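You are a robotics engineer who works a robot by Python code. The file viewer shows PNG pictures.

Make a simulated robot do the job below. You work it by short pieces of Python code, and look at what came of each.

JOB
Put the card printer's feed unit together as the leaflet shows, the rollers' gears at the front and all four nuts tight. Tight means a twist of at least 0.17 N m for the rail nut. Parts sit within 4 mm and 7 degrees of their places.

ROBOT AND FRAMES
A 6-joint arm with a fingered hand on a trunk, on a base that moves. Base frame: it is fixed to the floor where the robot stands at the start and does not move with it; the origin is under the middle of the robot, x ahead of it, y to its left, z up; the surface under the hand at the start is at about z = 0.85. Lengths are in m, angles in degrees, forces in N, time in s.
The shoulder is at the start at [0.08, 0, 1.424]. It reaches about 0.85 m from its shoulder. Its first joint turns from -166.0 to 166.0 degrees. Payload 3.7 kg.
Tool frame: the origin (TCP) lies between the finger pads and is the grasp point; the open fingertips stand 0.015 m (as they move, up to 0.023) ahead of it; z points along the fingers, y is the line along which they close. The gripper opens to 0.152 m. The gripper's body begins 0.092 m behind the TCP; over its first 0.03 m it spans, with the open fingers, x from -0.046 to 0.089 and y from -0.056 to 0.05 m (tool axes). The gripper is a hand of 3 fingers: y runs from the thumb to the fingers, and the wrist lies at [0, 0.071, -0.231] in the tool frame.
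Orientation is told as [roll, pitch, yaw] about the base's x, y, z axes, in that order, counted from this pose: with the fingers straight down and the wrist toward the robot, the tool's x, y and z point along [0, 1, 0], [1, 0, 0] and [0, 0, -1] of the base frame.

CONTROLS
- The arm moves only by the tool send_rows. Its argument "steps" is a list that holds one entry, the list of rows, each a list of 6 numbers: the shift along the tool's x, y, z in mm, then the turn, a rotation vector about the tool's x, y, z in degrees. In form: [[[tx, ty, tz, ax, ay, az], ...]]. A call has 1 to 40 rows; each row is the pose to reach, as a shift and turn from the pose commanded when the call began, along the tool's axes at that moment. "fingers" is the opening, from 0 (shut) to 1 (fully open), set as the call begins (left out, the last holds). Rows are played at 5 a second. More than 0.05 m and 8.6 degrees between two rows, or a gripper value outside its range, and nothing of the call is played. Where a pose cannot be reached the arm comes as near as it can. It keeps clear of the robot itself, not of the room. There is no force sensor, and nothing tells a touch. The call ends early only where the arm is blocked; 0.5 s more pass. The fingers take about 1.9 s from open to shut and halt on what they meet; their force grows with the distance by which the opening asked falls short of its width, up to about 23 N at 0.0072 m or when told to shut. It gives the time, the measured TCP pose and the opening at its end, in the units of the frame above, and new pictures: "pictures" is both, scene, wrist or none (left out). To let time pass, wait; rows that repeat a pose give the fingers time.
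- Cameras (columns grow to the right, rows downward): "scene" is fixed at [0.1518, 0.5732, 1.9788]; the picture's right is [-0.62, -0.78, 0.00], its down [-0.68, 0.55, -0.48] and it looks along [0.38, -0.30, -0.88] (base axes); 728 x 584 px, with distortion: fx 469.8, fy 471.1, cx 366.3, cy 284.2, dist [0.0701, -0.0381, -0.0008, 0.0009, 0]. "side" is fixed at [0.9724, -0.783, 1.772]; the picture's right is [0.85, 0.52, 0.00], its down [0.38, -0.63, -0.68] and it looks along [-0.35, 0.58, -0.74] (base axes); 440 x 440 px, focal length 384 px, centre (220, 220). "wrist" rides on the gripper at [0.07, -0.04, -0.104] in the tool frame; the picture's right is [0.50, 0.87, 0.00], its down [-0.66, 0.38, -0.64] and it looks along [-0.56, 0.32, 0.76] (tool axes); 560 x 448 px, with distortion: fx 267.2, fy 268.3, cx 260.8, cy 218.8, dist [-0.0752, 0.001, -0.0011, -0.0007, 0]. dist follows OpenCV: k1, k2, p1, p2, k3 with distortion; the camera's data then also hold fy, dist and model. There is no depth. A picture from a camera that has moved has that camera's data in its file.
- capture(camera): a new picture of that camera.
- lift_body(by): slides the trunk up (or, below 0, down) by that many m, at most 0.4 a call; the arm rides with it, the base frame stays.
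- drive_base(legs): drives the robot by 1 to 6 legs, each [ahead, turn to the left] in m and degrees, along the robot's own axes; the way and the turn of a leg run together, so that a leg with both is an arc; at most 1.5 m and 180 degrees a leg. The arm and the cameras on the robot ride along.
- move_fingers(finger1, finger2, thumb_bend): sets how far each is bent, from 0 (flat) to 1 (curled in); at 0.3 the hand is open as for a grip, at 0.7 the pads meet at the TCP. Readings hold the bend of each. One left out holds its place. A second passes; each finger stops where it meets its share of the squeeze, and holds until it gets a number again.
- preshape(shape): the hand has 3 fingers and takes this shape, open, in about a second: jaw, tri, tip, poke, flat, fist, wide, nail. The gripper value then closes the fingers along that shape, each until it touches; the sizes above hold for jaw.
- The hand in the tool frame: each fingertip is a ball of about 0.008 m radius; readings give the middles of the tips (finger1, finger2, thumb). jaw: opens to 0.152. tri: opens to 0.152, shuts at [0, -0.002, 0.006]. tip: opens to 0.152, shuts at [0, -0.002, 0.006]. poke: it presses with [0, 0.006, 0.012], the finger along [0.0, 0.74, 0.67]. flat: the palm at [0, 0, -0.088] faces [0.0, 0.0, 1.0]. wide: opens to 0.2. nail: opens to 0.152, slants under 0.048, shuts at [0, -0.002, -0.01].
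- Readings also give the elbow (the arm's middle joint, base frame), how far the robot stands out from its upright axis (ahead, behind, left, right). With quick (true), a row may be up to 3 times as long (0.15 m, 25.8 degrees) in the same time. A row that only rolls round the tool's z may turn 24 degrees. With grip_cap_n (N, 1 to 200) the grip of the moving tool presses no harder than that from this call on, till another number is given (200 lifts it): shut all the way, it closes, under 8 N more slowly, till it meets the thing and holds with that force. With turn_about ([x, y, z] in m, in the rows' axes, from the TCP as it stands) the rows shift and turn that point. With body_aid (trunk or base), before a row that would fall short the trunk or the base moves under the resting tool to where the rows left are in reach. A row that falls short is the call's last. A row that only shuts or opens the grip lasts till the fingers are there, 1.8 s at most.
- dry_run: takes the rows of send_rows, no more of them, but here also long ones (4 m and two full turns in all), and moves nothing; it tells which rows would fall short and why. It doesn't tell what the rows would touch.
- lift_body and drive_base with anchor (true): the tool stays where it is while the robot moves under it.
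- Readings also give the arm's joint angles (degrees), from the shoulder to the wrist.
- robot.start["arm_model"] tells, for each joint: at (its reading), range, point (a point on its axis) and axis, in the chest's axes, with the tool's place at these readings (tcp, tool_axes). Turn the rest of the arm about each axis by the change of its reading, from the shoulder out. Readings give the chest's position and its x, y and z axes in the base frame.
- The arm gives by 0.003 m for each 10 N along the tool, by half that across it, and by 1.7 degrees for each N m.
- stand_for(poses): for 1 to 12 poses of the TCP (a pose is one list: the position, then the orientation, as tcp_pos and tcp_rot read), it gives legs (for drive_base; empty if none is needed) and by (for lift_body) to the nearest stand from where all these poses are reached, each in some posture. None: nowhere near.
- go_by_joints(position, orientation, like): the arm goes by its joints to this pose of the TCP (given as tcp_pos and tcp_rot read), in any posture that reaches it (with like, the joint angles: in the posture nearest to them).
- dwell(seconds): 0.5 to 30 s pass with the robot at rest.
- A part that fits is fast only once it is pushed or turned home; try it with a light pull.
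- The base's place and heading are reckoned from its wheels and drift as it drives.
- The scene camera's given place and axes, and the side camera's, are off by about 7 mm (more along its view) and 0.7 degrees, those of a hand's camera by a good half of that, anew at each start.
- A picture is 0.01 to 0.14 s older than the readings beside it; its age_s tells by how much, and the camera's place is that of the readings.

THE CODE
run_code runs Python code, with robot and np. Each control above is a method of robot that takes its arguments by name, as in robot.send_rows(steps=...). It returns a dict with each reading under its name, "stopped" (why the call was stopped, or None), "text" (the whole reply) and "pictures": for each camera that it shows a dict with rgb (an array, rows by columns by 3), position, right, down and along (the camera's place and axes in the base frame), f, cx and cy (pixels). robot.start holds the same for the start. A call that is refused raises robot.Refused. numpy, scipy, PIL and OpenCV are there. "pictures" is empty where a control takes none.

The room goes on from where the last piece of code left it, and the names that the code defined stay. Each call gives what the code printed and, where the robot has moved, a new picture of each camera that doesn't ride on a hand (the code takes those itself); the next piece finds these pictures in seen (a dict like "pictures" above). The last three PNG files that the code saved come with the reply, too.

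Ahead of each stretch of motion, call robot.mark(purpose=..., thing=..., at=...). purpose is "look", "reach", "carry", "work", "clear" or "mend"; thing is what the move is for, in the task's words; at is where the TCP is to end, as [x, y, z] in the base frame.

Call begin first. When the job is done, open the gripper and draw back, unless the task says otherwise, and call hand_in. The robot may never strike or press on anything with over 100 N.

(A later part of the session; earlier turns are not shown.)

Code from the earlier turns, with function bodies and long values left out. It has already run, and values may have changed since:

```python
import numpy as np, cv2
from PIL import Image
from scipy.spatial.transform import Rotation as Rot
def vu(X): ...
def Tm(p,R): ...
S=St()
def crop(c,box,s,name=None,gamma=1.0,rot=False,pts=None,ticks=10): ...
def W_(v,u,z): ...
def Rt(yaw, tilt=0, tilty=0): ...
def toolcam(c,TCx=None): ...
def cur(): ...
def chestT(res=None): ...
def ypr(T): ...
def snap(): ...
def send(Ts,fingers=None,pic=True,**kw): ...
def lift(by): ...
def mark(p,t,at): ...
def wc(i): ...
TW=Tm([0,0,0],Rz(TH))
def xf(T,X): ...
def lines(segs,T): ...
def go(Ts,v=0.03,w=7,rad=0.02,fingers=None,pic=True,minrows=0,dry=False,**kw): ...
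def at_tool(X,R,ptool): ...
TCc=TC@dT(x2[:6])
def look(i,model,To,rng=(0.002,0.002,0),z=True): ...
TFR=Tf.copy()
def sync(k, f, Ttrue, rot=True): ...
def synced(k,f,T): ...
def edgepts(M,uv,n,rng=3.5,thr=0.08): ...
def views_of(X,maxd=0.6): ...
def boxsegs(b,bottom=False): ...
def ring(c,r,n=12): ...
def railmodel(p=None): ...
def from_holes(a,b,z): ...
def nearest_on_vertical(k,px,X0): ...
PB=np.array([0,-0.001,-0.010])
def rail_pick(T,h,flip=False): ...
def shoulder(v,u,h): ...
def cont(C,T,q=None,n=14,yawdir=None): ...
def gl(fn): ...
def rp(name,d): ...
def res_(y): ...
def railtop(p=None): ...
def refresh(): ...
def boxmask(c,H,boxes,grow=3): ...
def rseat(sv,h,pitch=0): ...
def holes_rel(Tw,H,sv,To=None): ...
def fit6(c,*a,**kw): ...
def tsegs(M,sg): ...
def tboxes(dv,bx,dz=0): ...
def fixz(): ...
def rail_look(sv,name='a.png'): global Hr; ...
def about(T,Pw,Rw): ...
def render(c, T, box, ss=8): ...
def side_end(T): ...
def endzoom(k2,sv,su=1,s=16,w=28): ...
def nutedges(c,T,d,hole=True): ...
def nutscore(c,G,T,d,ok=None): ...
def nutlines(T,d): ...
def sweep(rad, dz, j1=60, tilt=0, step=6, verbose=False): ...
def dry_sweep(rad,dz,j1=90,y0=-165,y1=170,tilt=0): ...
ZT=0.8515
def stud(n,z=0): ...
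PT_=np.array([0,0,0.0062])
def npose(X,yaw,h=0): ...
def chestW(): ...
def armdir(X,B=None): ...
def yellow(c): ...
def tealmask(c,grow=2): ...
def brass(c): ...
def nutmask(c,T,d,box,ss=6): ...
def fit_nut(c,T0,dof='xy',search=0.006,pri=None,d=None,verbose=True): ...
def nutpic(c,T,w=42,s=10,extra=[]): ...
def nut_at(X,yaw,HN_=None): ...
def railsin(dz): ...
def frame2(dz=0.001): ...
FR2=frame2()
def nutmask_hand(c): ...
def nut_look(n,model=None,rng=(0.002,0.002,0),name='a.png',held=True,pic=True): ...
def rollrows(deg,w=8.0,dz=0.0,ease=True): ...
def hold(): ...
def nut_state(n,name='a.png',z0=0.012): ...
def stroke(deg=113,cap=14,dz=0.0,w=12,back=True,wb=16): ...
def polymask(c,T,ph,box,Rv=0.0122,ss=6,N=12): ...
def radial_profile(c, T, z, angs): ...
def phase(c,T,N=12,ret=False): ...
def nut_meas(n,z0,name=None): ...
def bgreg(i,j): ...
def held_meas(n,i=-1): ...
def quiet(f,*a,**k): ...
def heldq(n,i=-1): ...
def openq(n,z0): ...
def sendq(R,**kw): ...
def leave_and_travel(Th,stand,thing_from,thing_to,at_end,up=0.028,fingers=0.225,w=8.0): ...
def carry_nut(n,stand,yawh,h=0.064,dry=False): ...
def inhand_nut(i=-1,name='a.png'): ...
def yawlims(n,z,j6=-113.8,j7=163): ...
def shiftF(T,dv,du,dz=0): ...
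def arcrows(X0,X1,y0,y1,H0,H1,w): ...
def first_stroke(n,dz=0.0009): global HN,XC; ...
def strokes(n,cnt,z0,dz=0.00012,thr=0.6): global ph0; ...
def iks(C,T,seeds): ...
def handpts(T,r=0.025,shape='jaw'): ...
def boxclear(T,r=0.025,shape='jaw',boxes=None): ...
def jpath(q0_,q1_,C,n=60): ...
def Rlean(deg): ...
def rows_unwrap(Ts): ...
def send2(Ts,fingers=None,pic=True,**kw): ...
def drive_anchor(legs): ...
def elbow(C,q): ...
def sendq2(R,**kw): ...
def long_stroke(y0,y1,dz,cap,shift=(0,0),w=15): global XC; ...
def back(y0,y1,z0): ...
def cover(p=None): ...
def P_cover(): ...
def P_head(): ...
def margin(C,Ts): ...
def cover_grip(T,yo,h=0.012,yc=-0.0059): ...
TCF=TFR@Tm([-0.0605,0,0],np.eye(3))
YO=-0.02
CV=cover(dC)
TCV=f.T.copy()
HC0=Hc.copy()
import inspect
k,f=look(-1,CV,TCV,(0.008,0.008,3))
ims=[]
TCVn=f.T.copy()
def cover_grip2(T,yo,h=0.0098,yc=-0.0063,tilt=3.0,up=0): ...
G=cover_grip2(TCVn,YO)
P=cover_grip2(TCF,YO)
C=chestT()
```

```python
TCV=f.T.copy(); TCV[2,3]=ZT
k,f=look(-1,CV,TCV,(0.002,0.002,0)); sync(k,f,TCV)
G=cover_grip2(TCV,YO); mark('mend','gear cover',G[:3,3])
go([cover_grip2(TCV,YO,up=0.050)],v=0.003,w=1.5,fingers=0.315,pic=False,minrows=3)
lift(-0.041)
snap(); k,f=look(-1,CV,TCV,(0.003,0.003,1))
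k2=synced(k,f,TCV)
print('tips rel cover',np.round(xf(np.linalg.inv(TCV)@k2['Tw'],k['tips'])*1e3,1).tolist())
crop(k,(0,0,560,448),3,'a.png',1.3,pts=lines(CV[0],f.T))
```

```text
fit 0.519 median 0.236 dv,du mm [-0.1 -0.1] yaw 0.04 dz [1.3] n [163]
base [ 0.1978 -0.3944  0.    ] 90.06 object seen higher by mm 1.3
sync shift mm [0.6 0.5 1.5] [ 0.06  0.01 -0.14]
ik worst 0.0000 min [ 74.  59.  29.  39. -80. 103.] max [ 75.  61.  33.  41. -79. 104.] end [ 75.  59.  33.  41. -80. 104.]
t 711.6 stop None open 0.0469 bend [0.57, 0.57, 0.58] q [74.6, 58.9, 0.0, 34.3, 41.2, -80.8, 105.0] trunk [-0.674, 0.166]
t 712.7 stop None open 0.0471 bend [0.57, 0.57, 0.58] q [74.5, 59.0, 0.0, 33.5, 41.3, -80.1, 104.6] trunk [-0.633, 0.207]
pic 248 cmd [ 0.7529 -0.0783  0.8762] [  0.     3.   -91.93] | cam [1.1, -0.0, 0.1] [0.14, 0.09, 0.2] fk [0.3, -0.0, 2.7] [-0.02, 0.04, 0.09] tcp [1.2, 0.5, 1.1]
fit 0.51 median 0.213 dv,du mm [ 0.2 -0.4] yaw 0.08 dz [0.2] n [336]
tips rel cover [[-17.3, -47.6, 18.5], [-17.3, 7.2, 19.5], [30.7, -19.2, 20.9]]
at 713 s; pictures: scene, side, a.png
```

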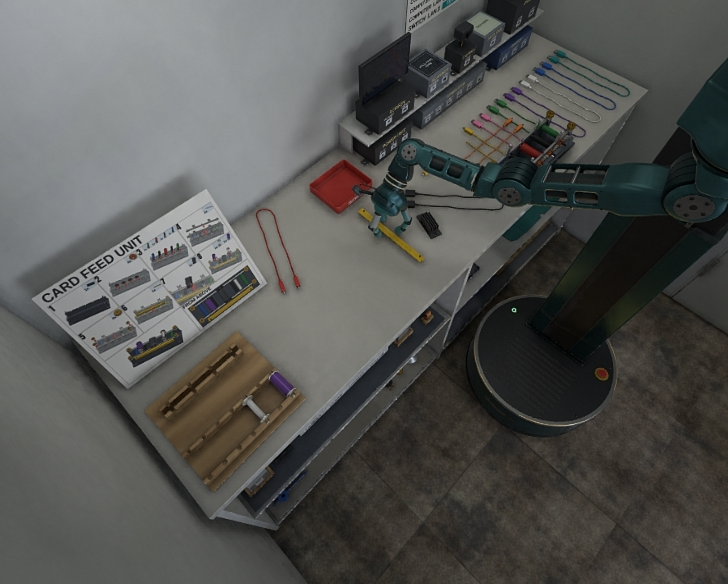

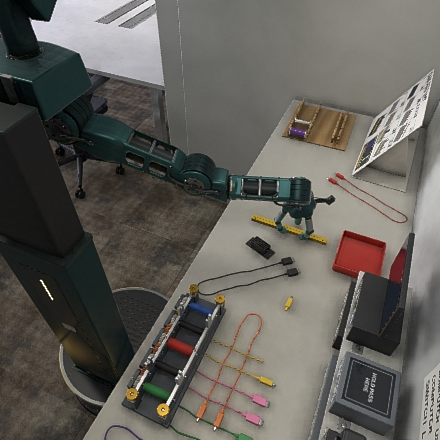

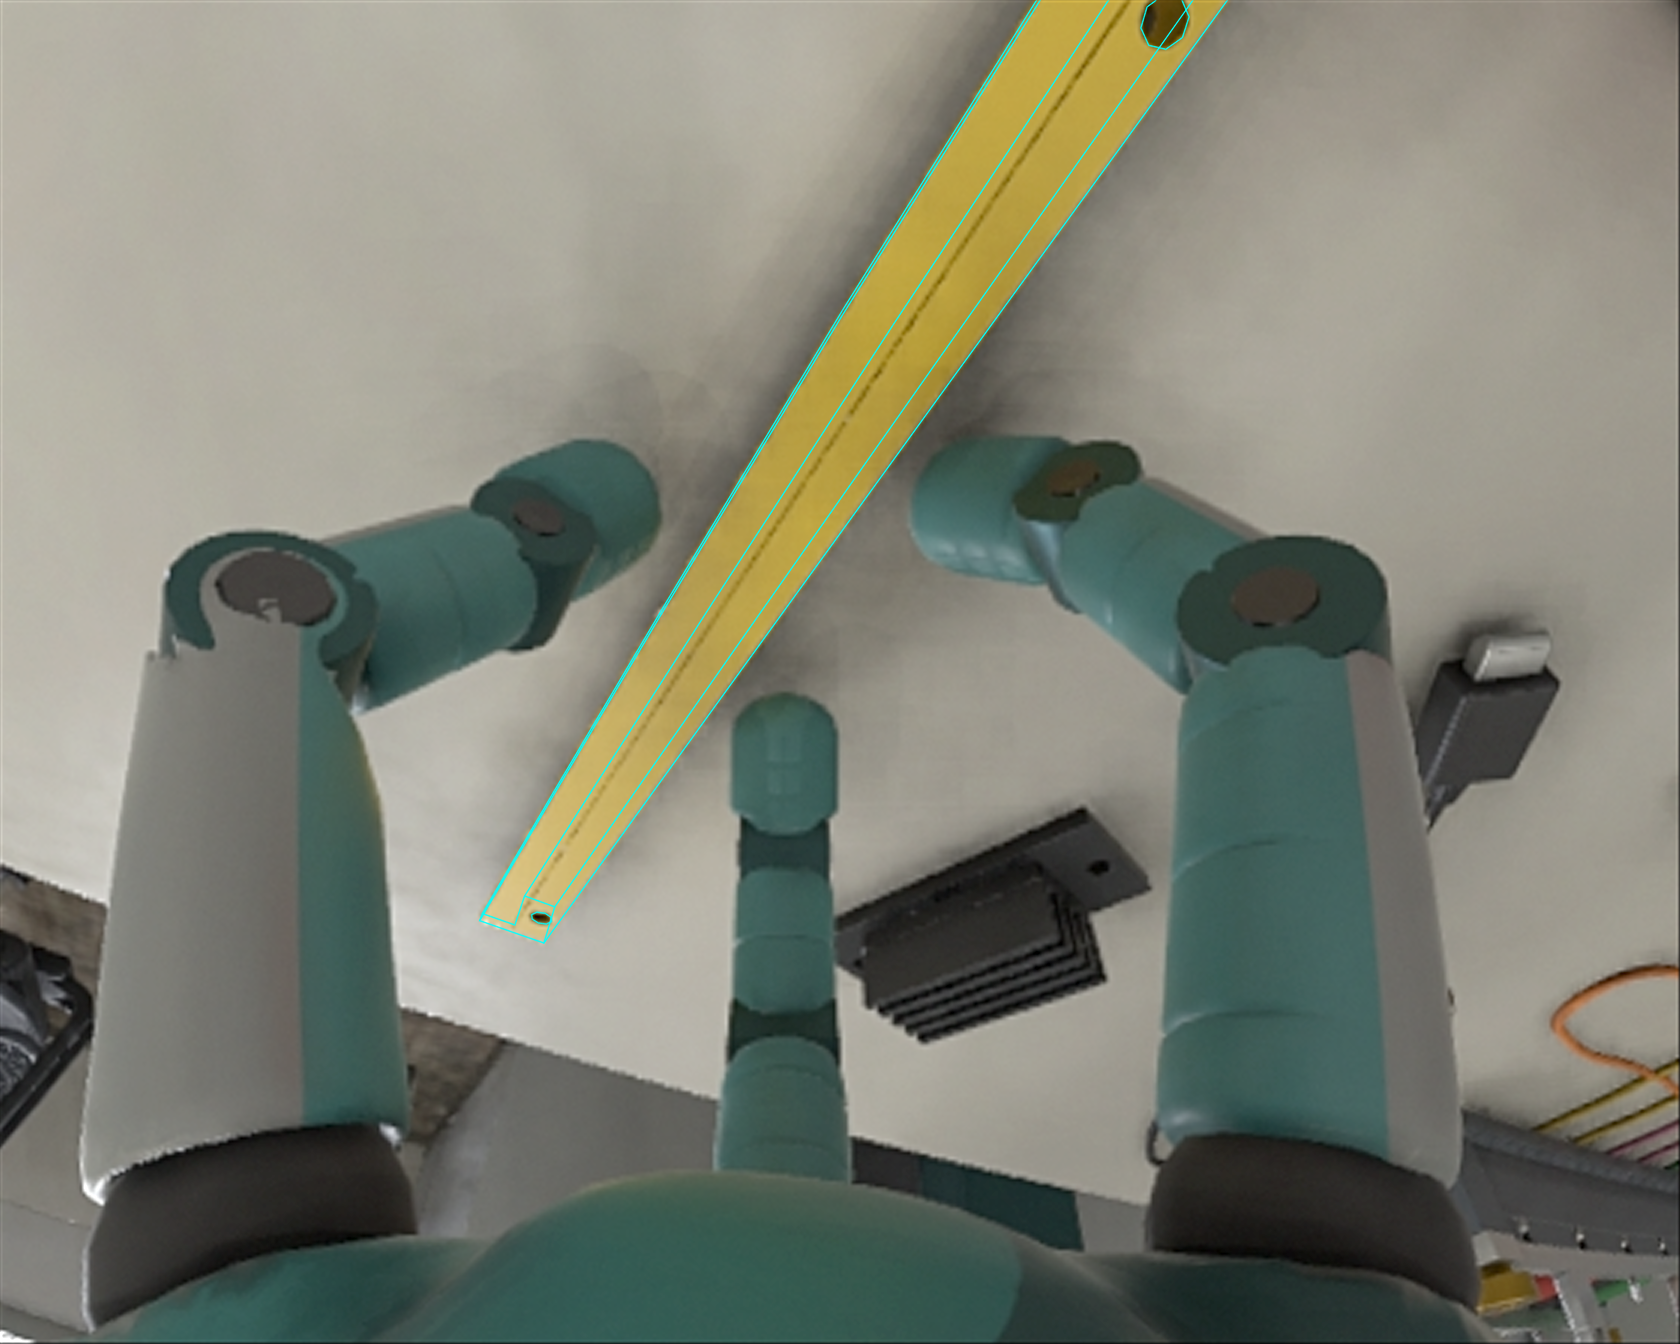

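```python
G=cover_grip2(TCV,YO,up=-0.0007)
go([G],v=0.004,pic=False)
send([G]*4,fingers=0.148,grip_cap_n=14)
k,f=look(-1,CV,TCV,(0.003,0.003,1)); k2=synced(k,f,TCV)
print(np.round(k['tips']*1e3,1).tolist())
print('tips rel cover',np.round(xf(np.linalg.inv(TCV)@k2['Tw'],k['tips'])*1e3,1).tolist())
HC1=np.linalg.inv(k['Tw'])@f.T
HC2=fit6(S.W[-1],CV,HC1)
print('tips rel cover (6dof)',np.round(xf(np.linalg.inv(HC2),k['tips'])*1e3,1).tolist())
kt=toolcam(S.W[-1],TCc)
crop(kt,(100,0,450,350),4,'a.png',1.3,pts=lines(CV[0],HC2))
```

```text
ik worst 0.0000 min [ 75.  59.  29.  41. -79. 102.] max [ 75.  60.  32.  42. -77. 104.] end [ 75.  60.  29.  42. -77. 102.]
t 713.9 stop None open 0.0471 bend [0.58, 0.57, 0.58] q [74.5, 59.9, 0.0, 29.3, 41.7, -77.7, 102.3] trunk [-0.633, 0.207]
t 715.8 stop None open 0.0267 bend [0.67, 0.67, 0.63] q [74.5, 59.8, 0.0, 29.3, 41.7, -77.7, 102.3] trunk [-0.633, 0.207]
pic 249 cmd [ 0.7529 -0.0783  0.8665] [  0.     3.   -91.93] | cam [0.7, -0.3, 0.6] [0.13, 0.11, 0.16] fk [0.1, 0.4, 1.1] [0.07, 0.11, 0.19] tcp [0.9, 0.1, -0.1]
fit 0.51 median 0.158 dv,du mm [1.9 0.3] yaw 0.23 dz [3.4] n [191]
[[13.8, 7.7, 3.8], [-13.9, 8.0, 3.8], [-0.2, -22.2, 5.9]]
tips rel cover [[-10.9, -34.0, 7.9], [-11.1, -6.3, 7.9], [19.1, -20.0, 7.3]]
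in hand: mm [-0.92 -0.1  -0.82] deg [-0.28  3.73  0.02] score 0.512
tips rel cover (6dof) [[-10.5, -33.9, 7.9], [-10.8, -6.2, 8.1], [19.5, -20.0, 9.4]]
at 716 s; pictures: scene, side, a.png
```

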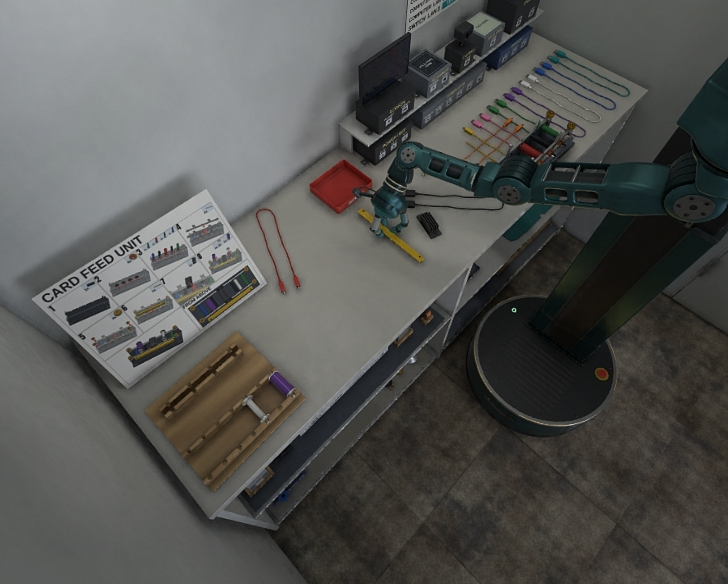

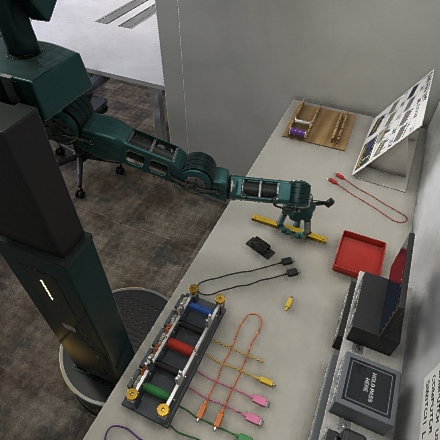

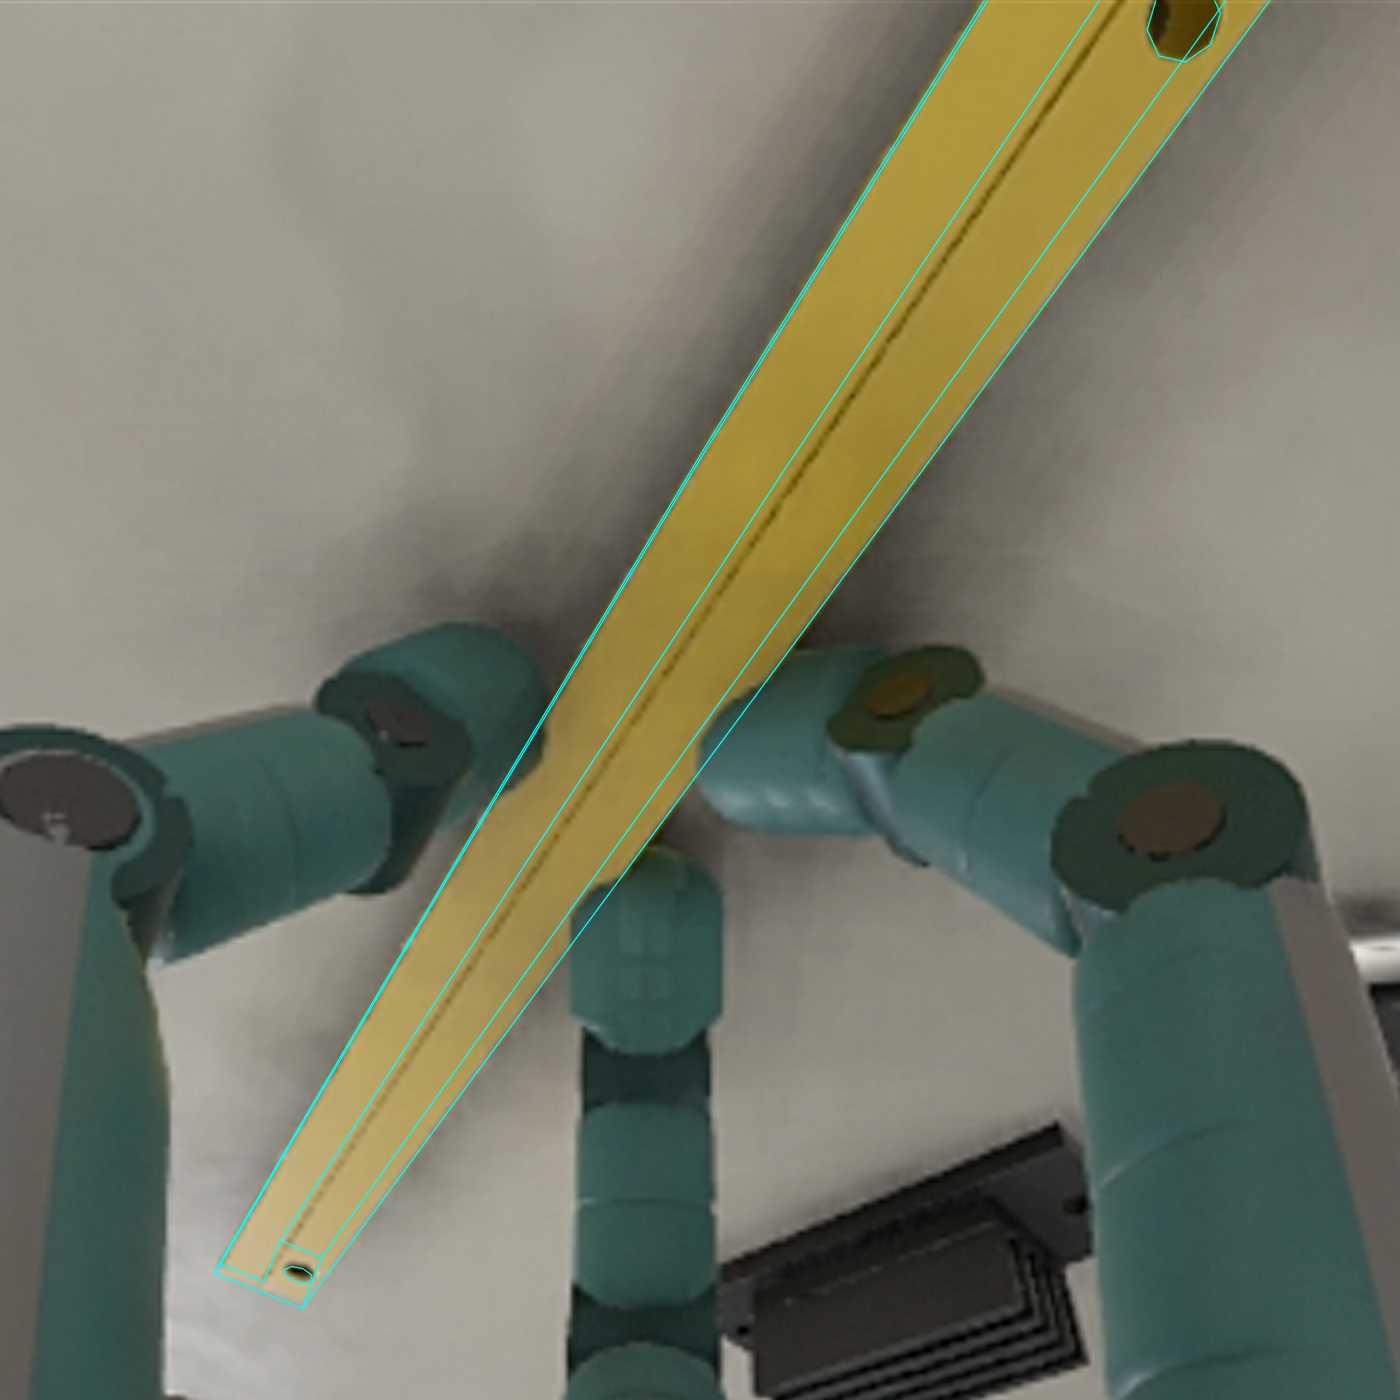

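```python
T=cur(); T[2,3]+=0.012; mark('carry','gear cover',T[:3,3])
go([T],v=0.004)
print(np.round(S.W[-1]['tips']*1e3,1).tolist())
HC3=fit6(S.W[-1],CV,HC2)
print('tips rel cover (6dof)',np.round(xf(np.linalg.inv(HC3),S.W[-1]['tips'])*1e3,1).tolist())
Tc=cur()@HC3; print(vu(Tc[:3,3]),np.round(np.degrees(Rot.from_matrix(TCV[:3,:3].T@Tc[:3,:3]).as_rotvec()),2))
kt=toolcam(S.W[-1],TCc)
crop(kt,(100,0,450,350),4,'a.png',1.3,pts=lines(CV[0],HC3))
```

```text
ik worst 0.0000 min [ 75.  59.  30.  41. -80. 103.] max [ 75.  60.  34.  42. -78. 105.] end [ 75.  59.  34.  41. -80. 105.]
t 717.3 stop None open 0.0267 bend [0.67, 0.67, 0.63] q [74.5, 58.8, 0.0, 34.1, 41.2, -80.5, 104.9] trunk [-0.633, 0.207]
pic 250 cmd [ 0.7529 -0.0783  0.8785] [  0.     3.   -91.93] | cam [0.7, 1.5, 0.2] [0.08, 0.12, 0.09] fk [-0.0, 0.7, 1.0] [0.05, 0.11, 0.13] tcp [0.2, 1.4, -0.2]
[[13.8, 7.7, 3.8], [-13.9, 8.0, 3.8], [-0.2, -22.2, 5.9]]
in hand: mm [-0.04 -0.11 -0.23] deg [-0.17  0.44 -0.05] score 0.455
tips rel cover (6dof) [[-10.5, -33.8, 8.0], [-10.8, -6.2, 8.2], [19.4, -19.9, 9.7]]
[ 0.733  -0.0753  0.8653] [-0.55  4.06  0.02]
at 717 s; pictures: scene, side, a.png
```

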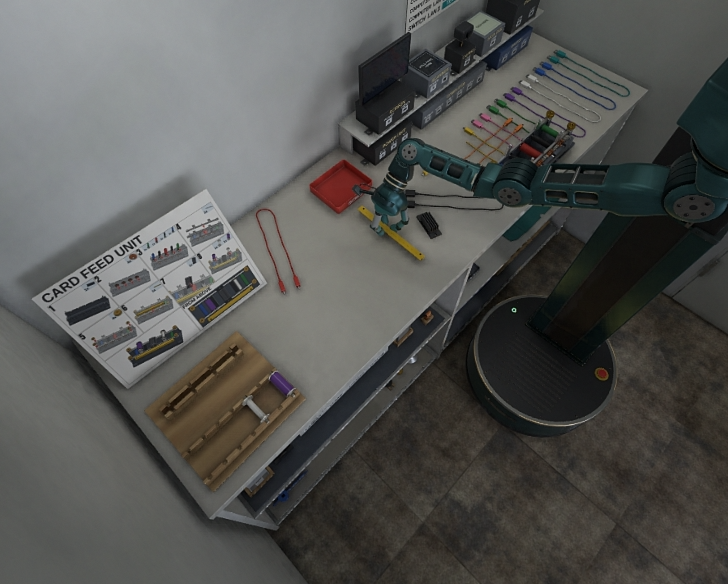

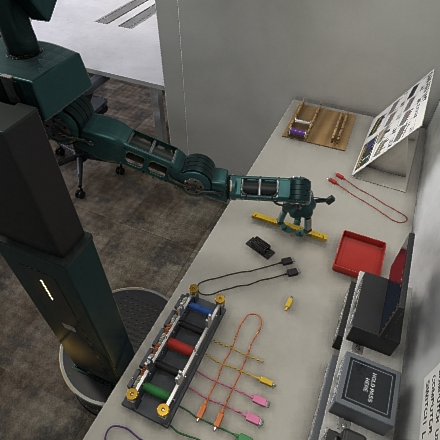

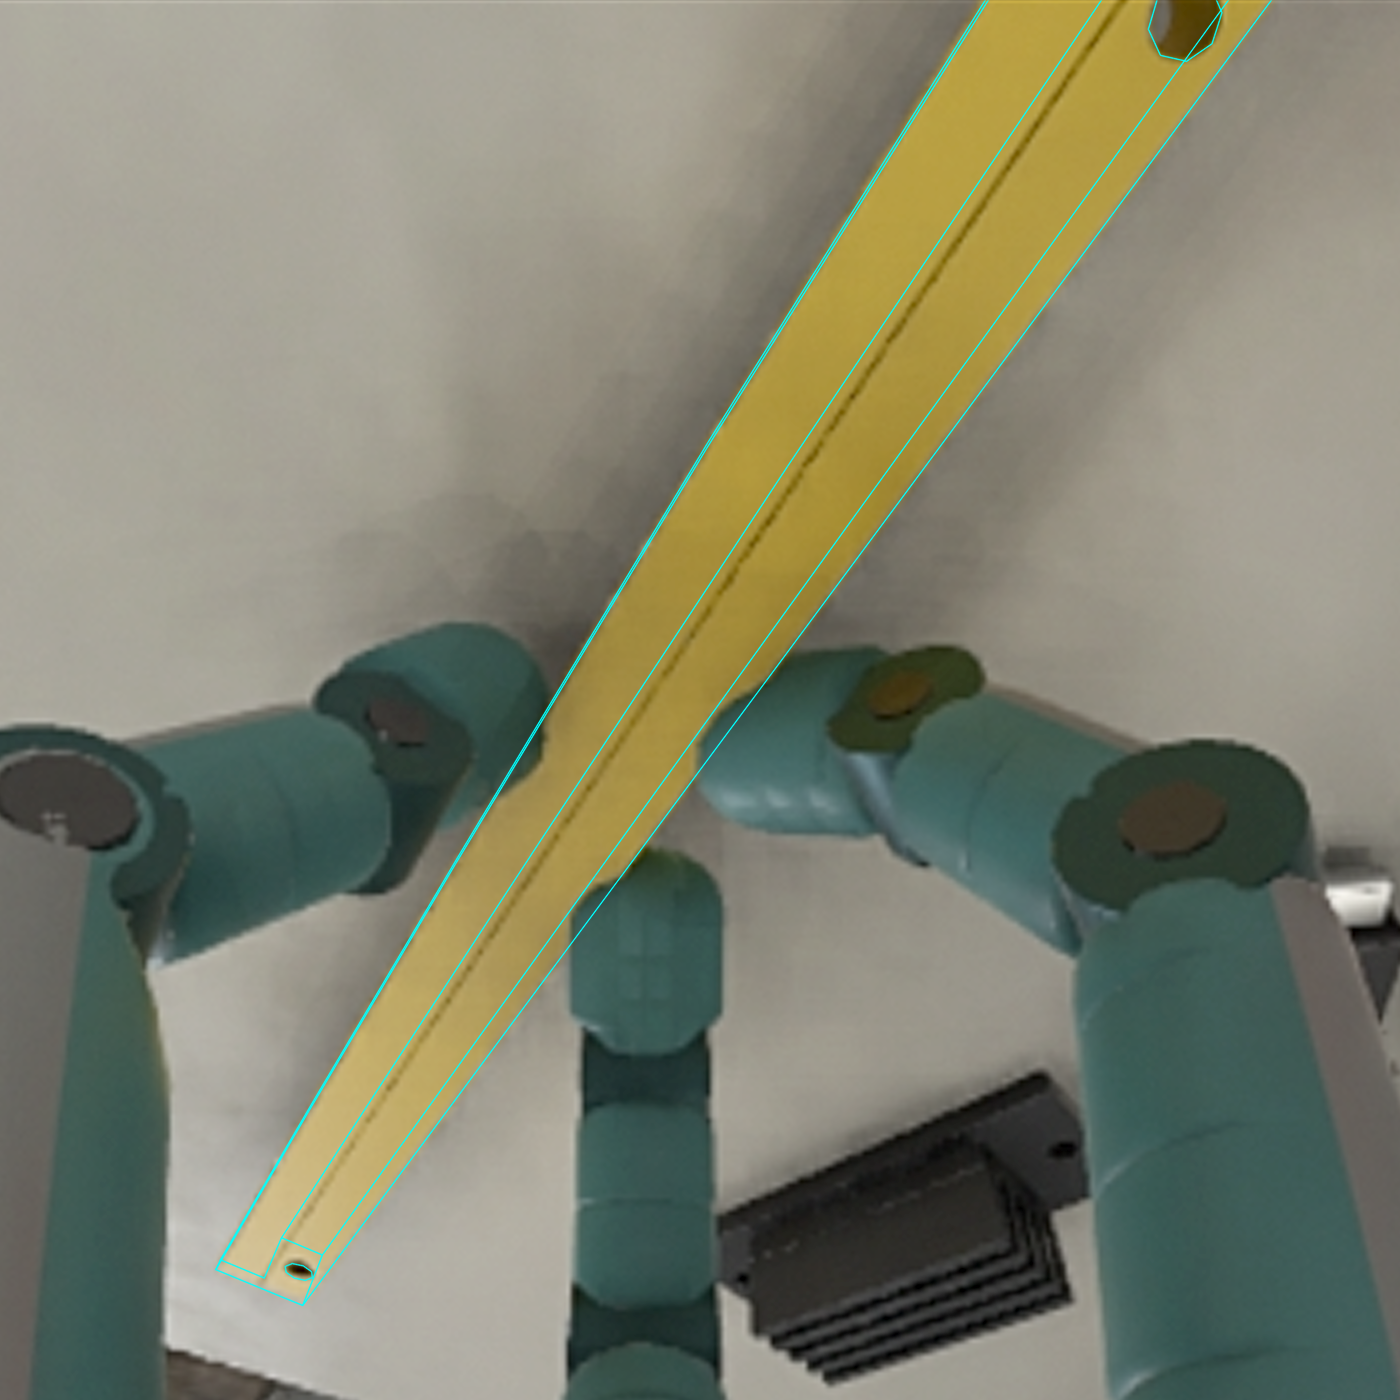

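```python
S.H=HC3.copy()
def cov_at(up,dv=0,du=0,H=None):
    return shiftF(TCF,dv,du,up)@np.linalg.inv(S.H if H is None else H)
print(vu(cov_at(0)[:3,3]),ypr(cov_at(0)))
def carry_path(T0):
    A=T0.copy(); A[2,3]=0.955
    M=Tm(W_(0.655,-0.30,0.985),Rt(-137,5))
    return [A,M,cov_at(0.062,0,0.03),cov_at(0.028)]
C=chestT()
for dz in (0,0.02,0.035,0.05):
    C2=C.copy(); C2[2,3]+=dz; T0=cur(); T0[2,3]+=dz
    print(dz,margin(C2,carry_path(T0)+[cov_at(0)]))
```

```text
[ 0.5444 -0.5954  0.915 ] [  -0.55    7.06 -181.23]
0 (np.float64(11.355613838266322), [[75, 60, 48, 41, -92, 115], [97, 34, 112, 35, -109, 153], [135, 28, 122, 33, -109, 159], [139, 26, 114, 34, -102, 152], [139, 23, 112, 33, -98, 149]])
0.02 (np.float64(13.520285998255105), [[75, 59, 45, 41, -89, 112], [97, 31, 111, 34, -107, 151], [135, 25, 120, 32, -106, 156], [139, 24, 113, 33, -99, 150], [139, 21, 110, 33, -95, 147]])
0.035 (np.float64(15.13026454872815), [[75, 59, 43, 41, -87, 111], [97, 30, 110, 34, -104, 150], [135, 23, 119, 32, -103, 155], [139, 22, 112, 33, -97, 148], [139, 20, 109, 33, -92, 145]])
0.05 (np.float64(16.727013988169517), [[75, 59, 40, 41, -85, 109], [97, 28, 109, 34, -102, 148], [135, 21, 118, 32, -101, 153], [139, 21, 110, 33, -94, 147], [139, 18, 107, 33, -90, 144]])
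at 717 s; pictures: none, as the robot has not moved
```

```python
mark('carry','gear cover',cov_at(0.0)[:3,3])
A=cur(); A[2,3]=0.955
M=Tm(W_(0.655,-0.30,0.985),Rt(-137,5))
go([A,M,cov_at(0.064,-0.004,0.035),cov_at(0.048,-0.002,0)],v=0.026,w=5.5,rad=[0.04,0.12,0.03])
c=S.W[-1]; print(np.round(c['tips']*1e3,1).tolist())
H=fit6(c,CV,S.H)
boxmask(c,H,CV[1])
k,f=look(-1,FR2,TFR,(0.01,0.01,2))
crop(k,(0,0,560,448),3,'a.png',1.3,pts=lines(FR2[0],f.T)+lines(CV[0],k['Tw']@H))
crop(k,(0,0,560,448),3,'b.png',1.3)
```

```text
ik worst 0.0000 min [  75.   27.   37.   33. -112.  107.] max [139.  59. 125.  41. -82. 159.] end [ 139.   28.  116.   34. -106.  154.]
t 722.2 stop None open 0.0244 bend [0.68, 0.68, 0.64] q [126.8, 27.3, 0.0, 124.8, 34.3, -111.6, 159.0] trunk [-0.633, 0.207]
pic 251 cmd [ 0.5424 -0.5953  0.963 ] [  -0.55    7.06 -181.23] | cam [92.2, -24.9, 17.6] [0.24, 0.37, 10.36] fk [92.8, -24.9, 18.8] [0.24, 0.42, 10.25] tcp [93.1, -24.1, 18.4]
[[11.1, 7.1, 3.4], [-12.3, 8.2, 2.6], [-0.4, -19.6, 4.8]]
in hand: mm [-1.25 -3.35 -2.58] deg [ 0.45  0.48 -2.29] score 0.578
fit 0.398 median 0.204 dv,du mm [-6.8 -2.7] yaw 0.18 dz [-4.7] n [233]
at 722 s; pictures: scene, side, a.png, b.png
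```

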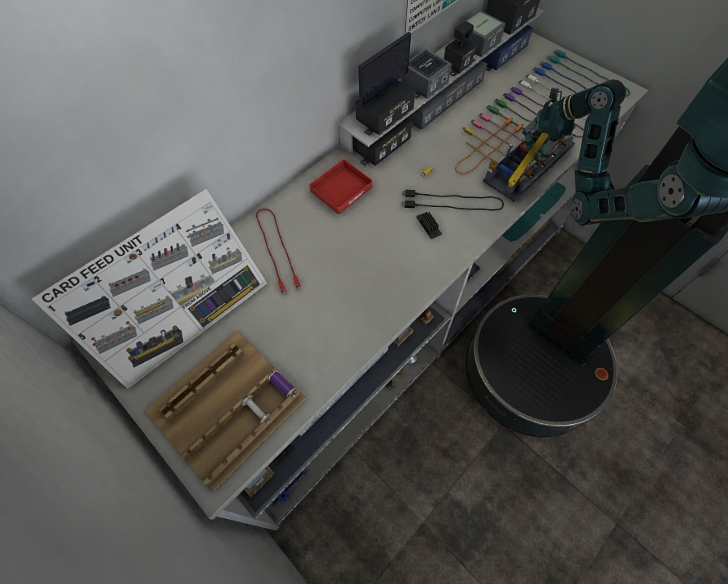

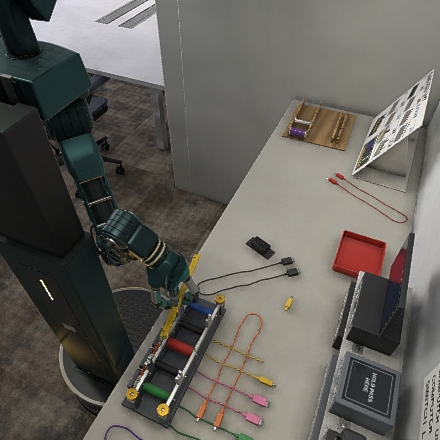

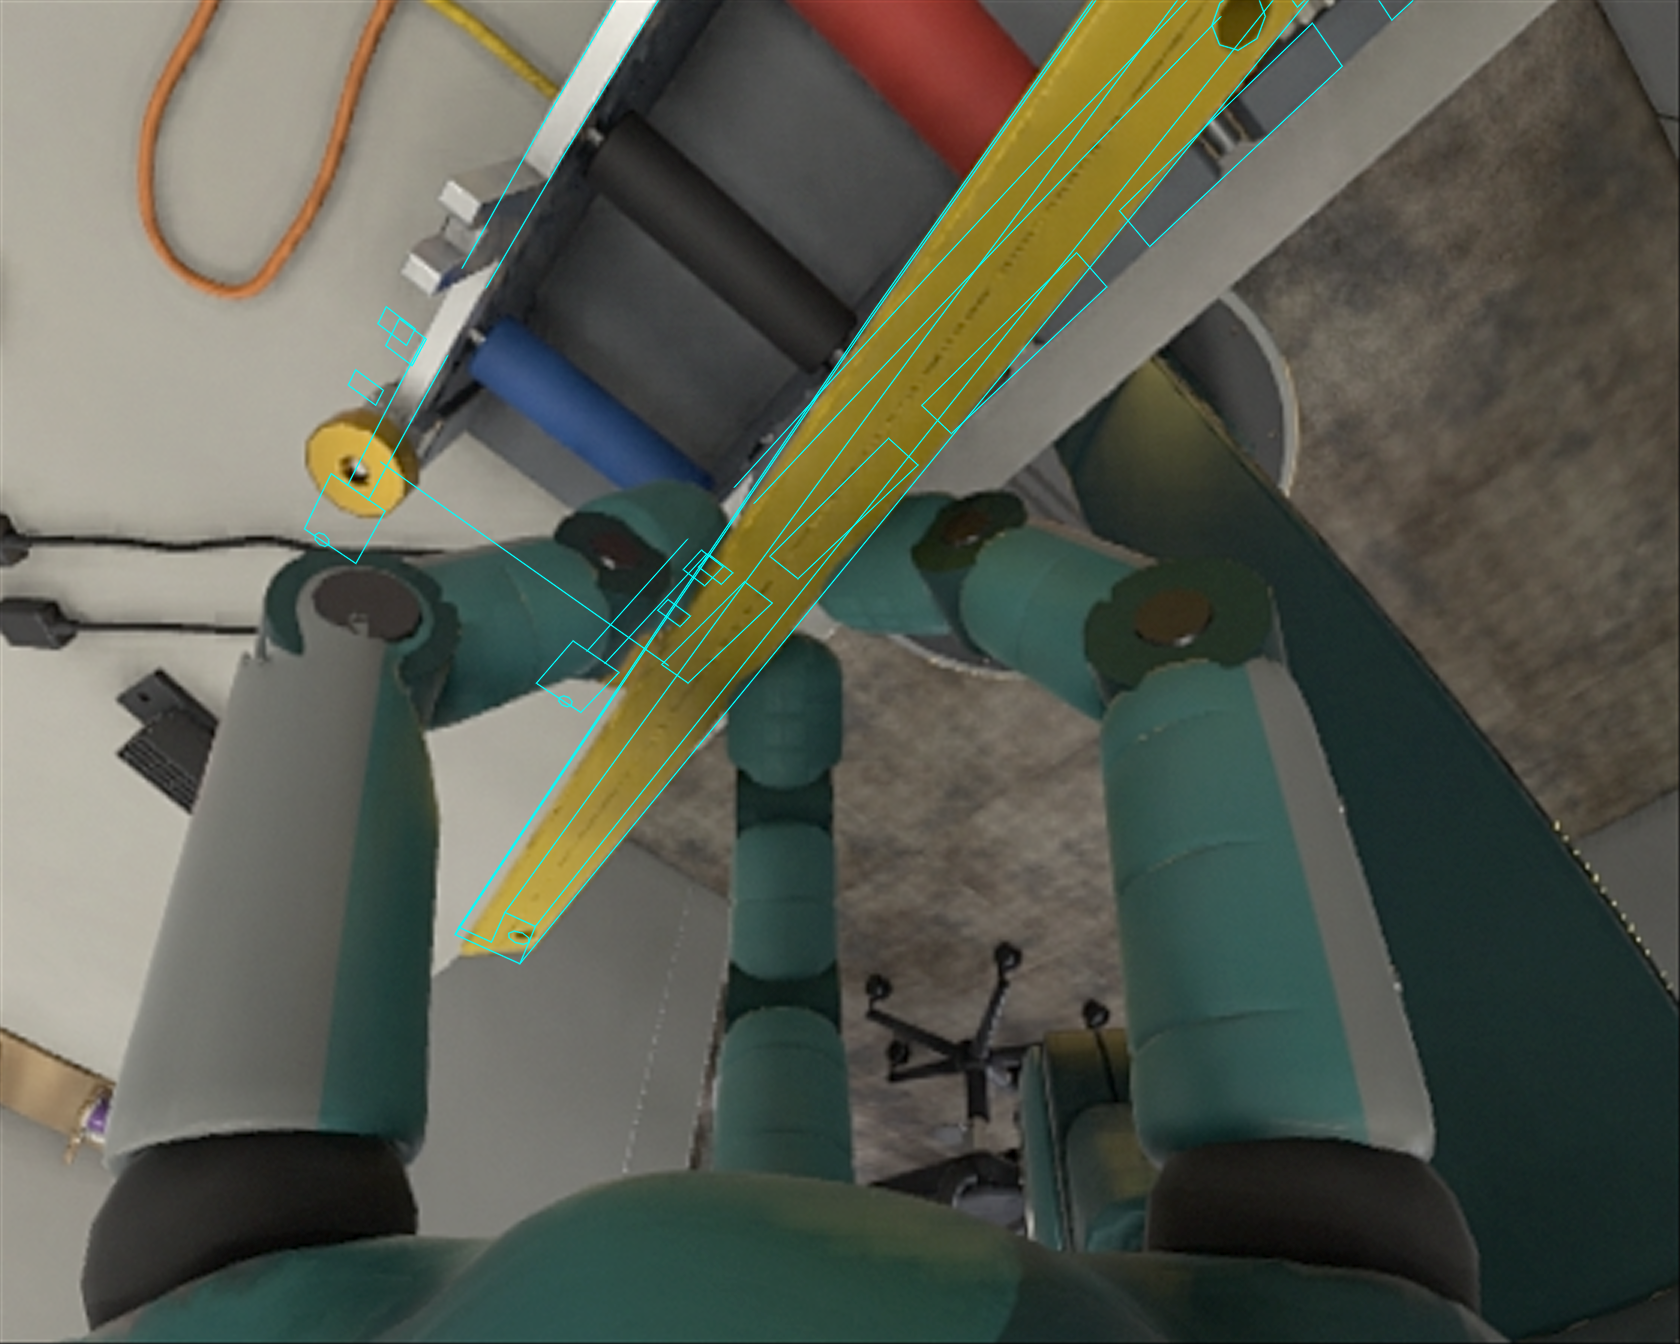

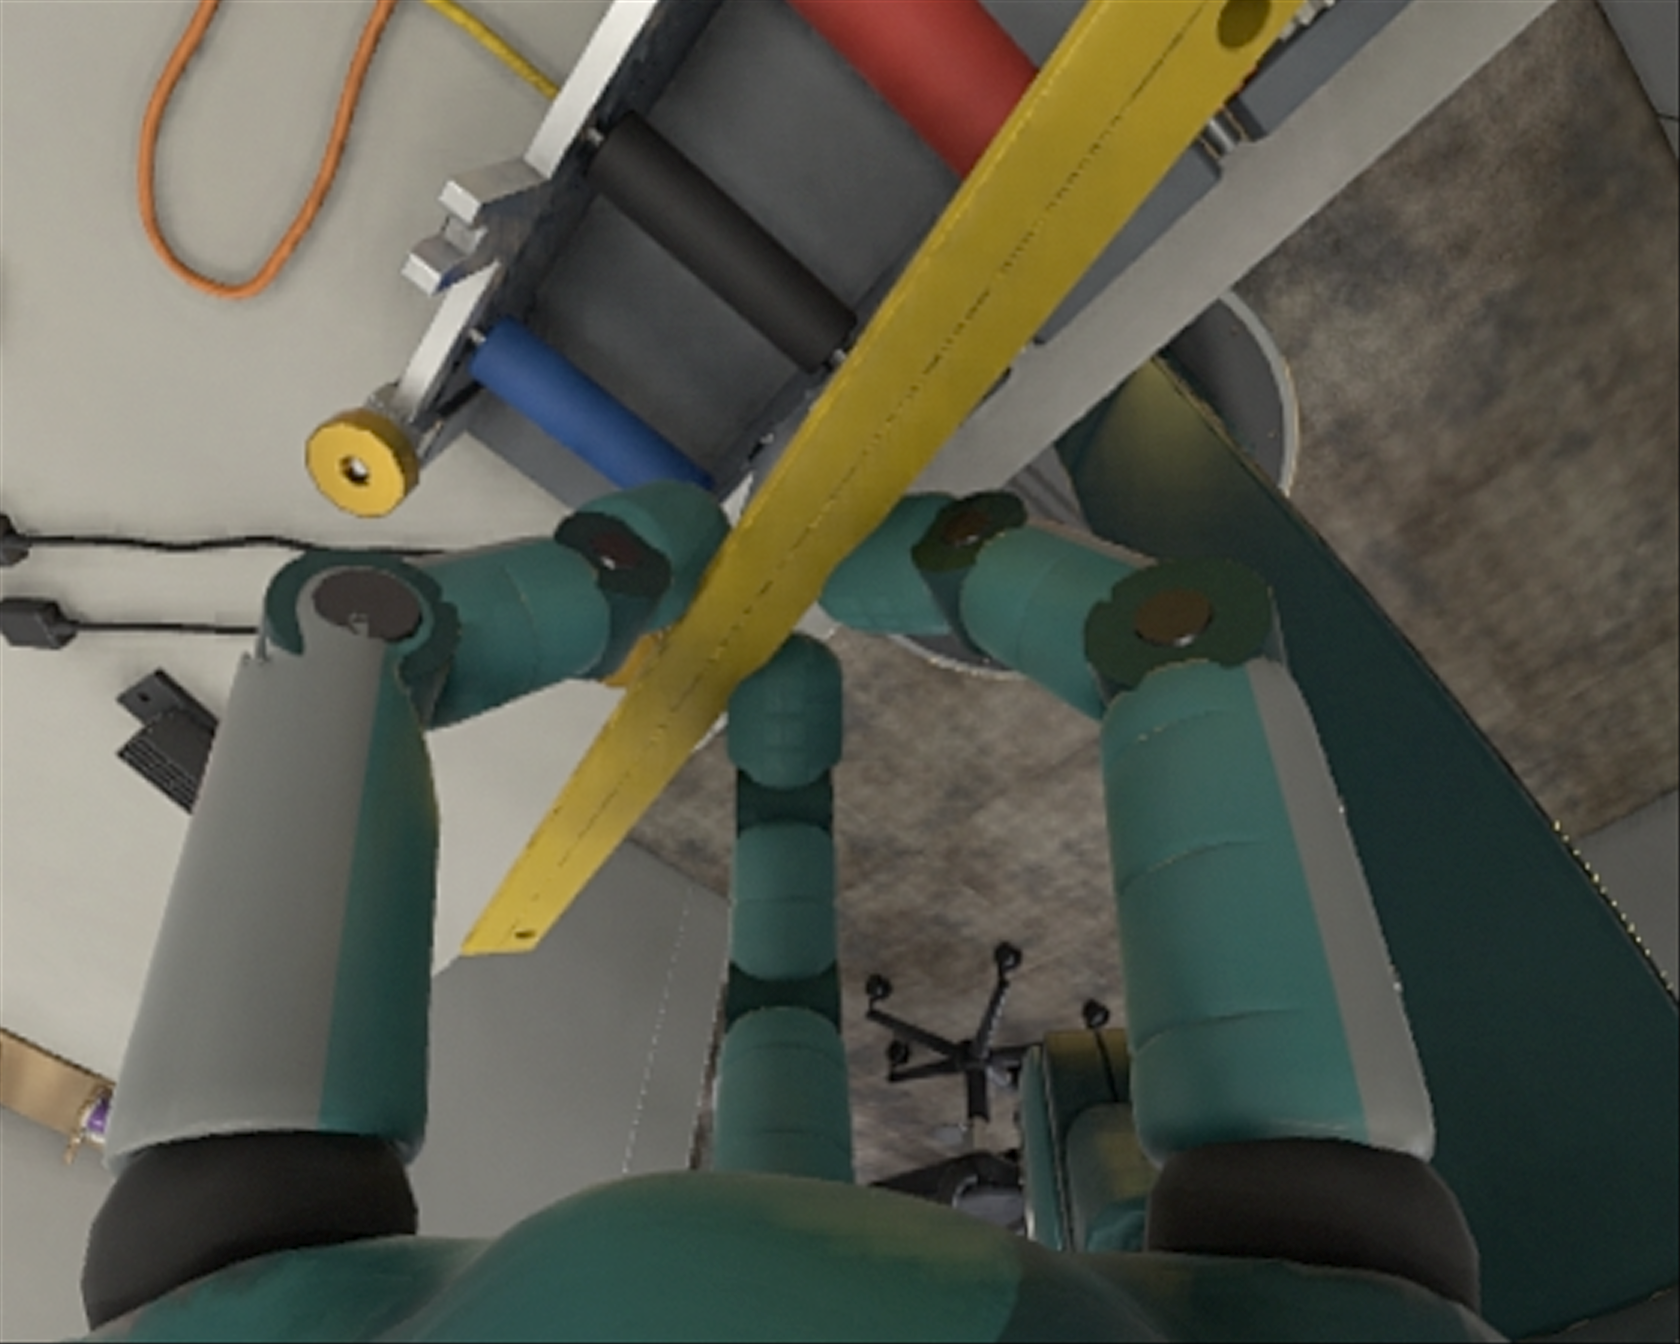

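```python
print(S.last['text'])
c=S.W[-1]
best=None
for r0 in (-40,-30,-20,-10,10,20,30):
    H0=S.H@Tm([0.005,0,0.009],np.eye(3))@Tm([0,0,0],Rot.from_euler('y',r0,degrees=True).as_matrix())@Tm([-0.005,0,-0.009],np.eye(3))
    H=fit6(c,CV,H0,pri=(4,3,4,3,12,4))
    D=np.linalg.inv(S.H)@H
    print(r0,np.round(np.degrees(Rot.from_matrix(D[:3,:3]).as_rotvec()),1),np.round(xf(np.linalg.inv(H),c['tips'])*1e3,1).tolist())
crop(c,(140,280,220,340),14,'a.png',1.2)
crop(c,(340,0,460,80),12,'b.png',1.2)
```

```text
time_s: 722.2
tcp_pos: [0.6211, -0.3691, 0.9814]
tcp_rot: [-0.2, 6.8, -161.5]
opening: 0.0244
shape: tri
bend: [0.68, 0.68, 0.64]
fingertips: [[0.0111, 0.0071, 0.0034], [-0.0123, 0.0082, 0.0026], [-0.0004, -0.0196, 0.0048]]
joint angles: [126.8, 27.3, 0.0, 124.8, 34.3, -111.6, 159.0]
elbow: [0.3921, -0.3319, 0.9875]
out of reach, approached as far as the arm can: row 22 (row 22: the arm would meet the robot's body; short by 0.014 m and 2.0 degrees)
joints allow a turn about the tool's z of: [20.0, 0.0]
trunk travel left (down, up): [-0.633, 0.207]
robot x, y, heading: [0.239, -0.3229, 99.6]
stands out: [0.268, 0.268, 0.304, 0.431]
chest position: [0.2406, -0.3228, 1.2726]
chest axes: [[-0.1649, 0.9863, 0.0], [-0.9863, -0.1649, 0.0003], [0.0003, 0.0, 1.0]]
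in hand: mm [ 1.05 -0.31  1.44] deg [ 0.2   8.39 -1.62] score 0.39
-40 [  0.7 -31.6  -1.5] [[-9.3, -31.0, 15.6], [-10.5, -7.7, 16.8], [14.1, -19.0, 3.2]]
in hand: mm [-4.21 -3.26  1.8 ] deg [-1.85 20.38 -1.12] score 0.54
-30 [-1.5 -9.6 -1.6] [[-8.0, -28.4, 11.1], [-9.6, -5.1, 12.8], [18.3, -16.2, 9.0]]
in hand: mm [-3.73 -3.13 -1.37] deg [-3.82  9.33 -0.07] score 0.543
-20 [ -3.8 -10.7  -0.7] [[-7.7, -28.9, 12.0], [-8.8, -5.7, 14.6], [18.8, -17.1, 9.8]]
in hand: mm [-4.06 -1.02 -3.53] deg [-0.87  9.9  -1.81] score 0.555
-10 [-0.7 -0.1 -1.9] [[-7.2, -30.6, 13.0], [-9.1, -7.2, 14.2], [19.1, -18.2, 15.1]]
in hand: mm [-2.03 -2.74 -2.86] deg [ 0.99  4.62 -2.  ] score 0.479
10 [ 0.8 14.6 -2.1] [[-7.3, -28.5, 8.6], [-9.5, -5.2, 8.7], [17.6, -16.0, 17.1]]
in hand: mm [ 0.07 -3.32 -3.69] deg [ 1.69 -3.94 -2.05] score 0.561
20 [ 1.3 16.1 -2.3] [[-7.4, -27.9, 8.5], [-9.6, -4.6, 8.3], [17.2, -15.2, 17.4]]
in hand: mm [ 2.26 -3.31 -4.11] deg [  2.06 -13.69  -1.88] score 0.559
30 [ 1.5 16.3 -2.4] [[-7.4, -27.9, 8.2], [-9.6, -4.6, 8.0], [17.2, -15.2, 17.3]]
at 722 s; pictures: a.png, b.png
```

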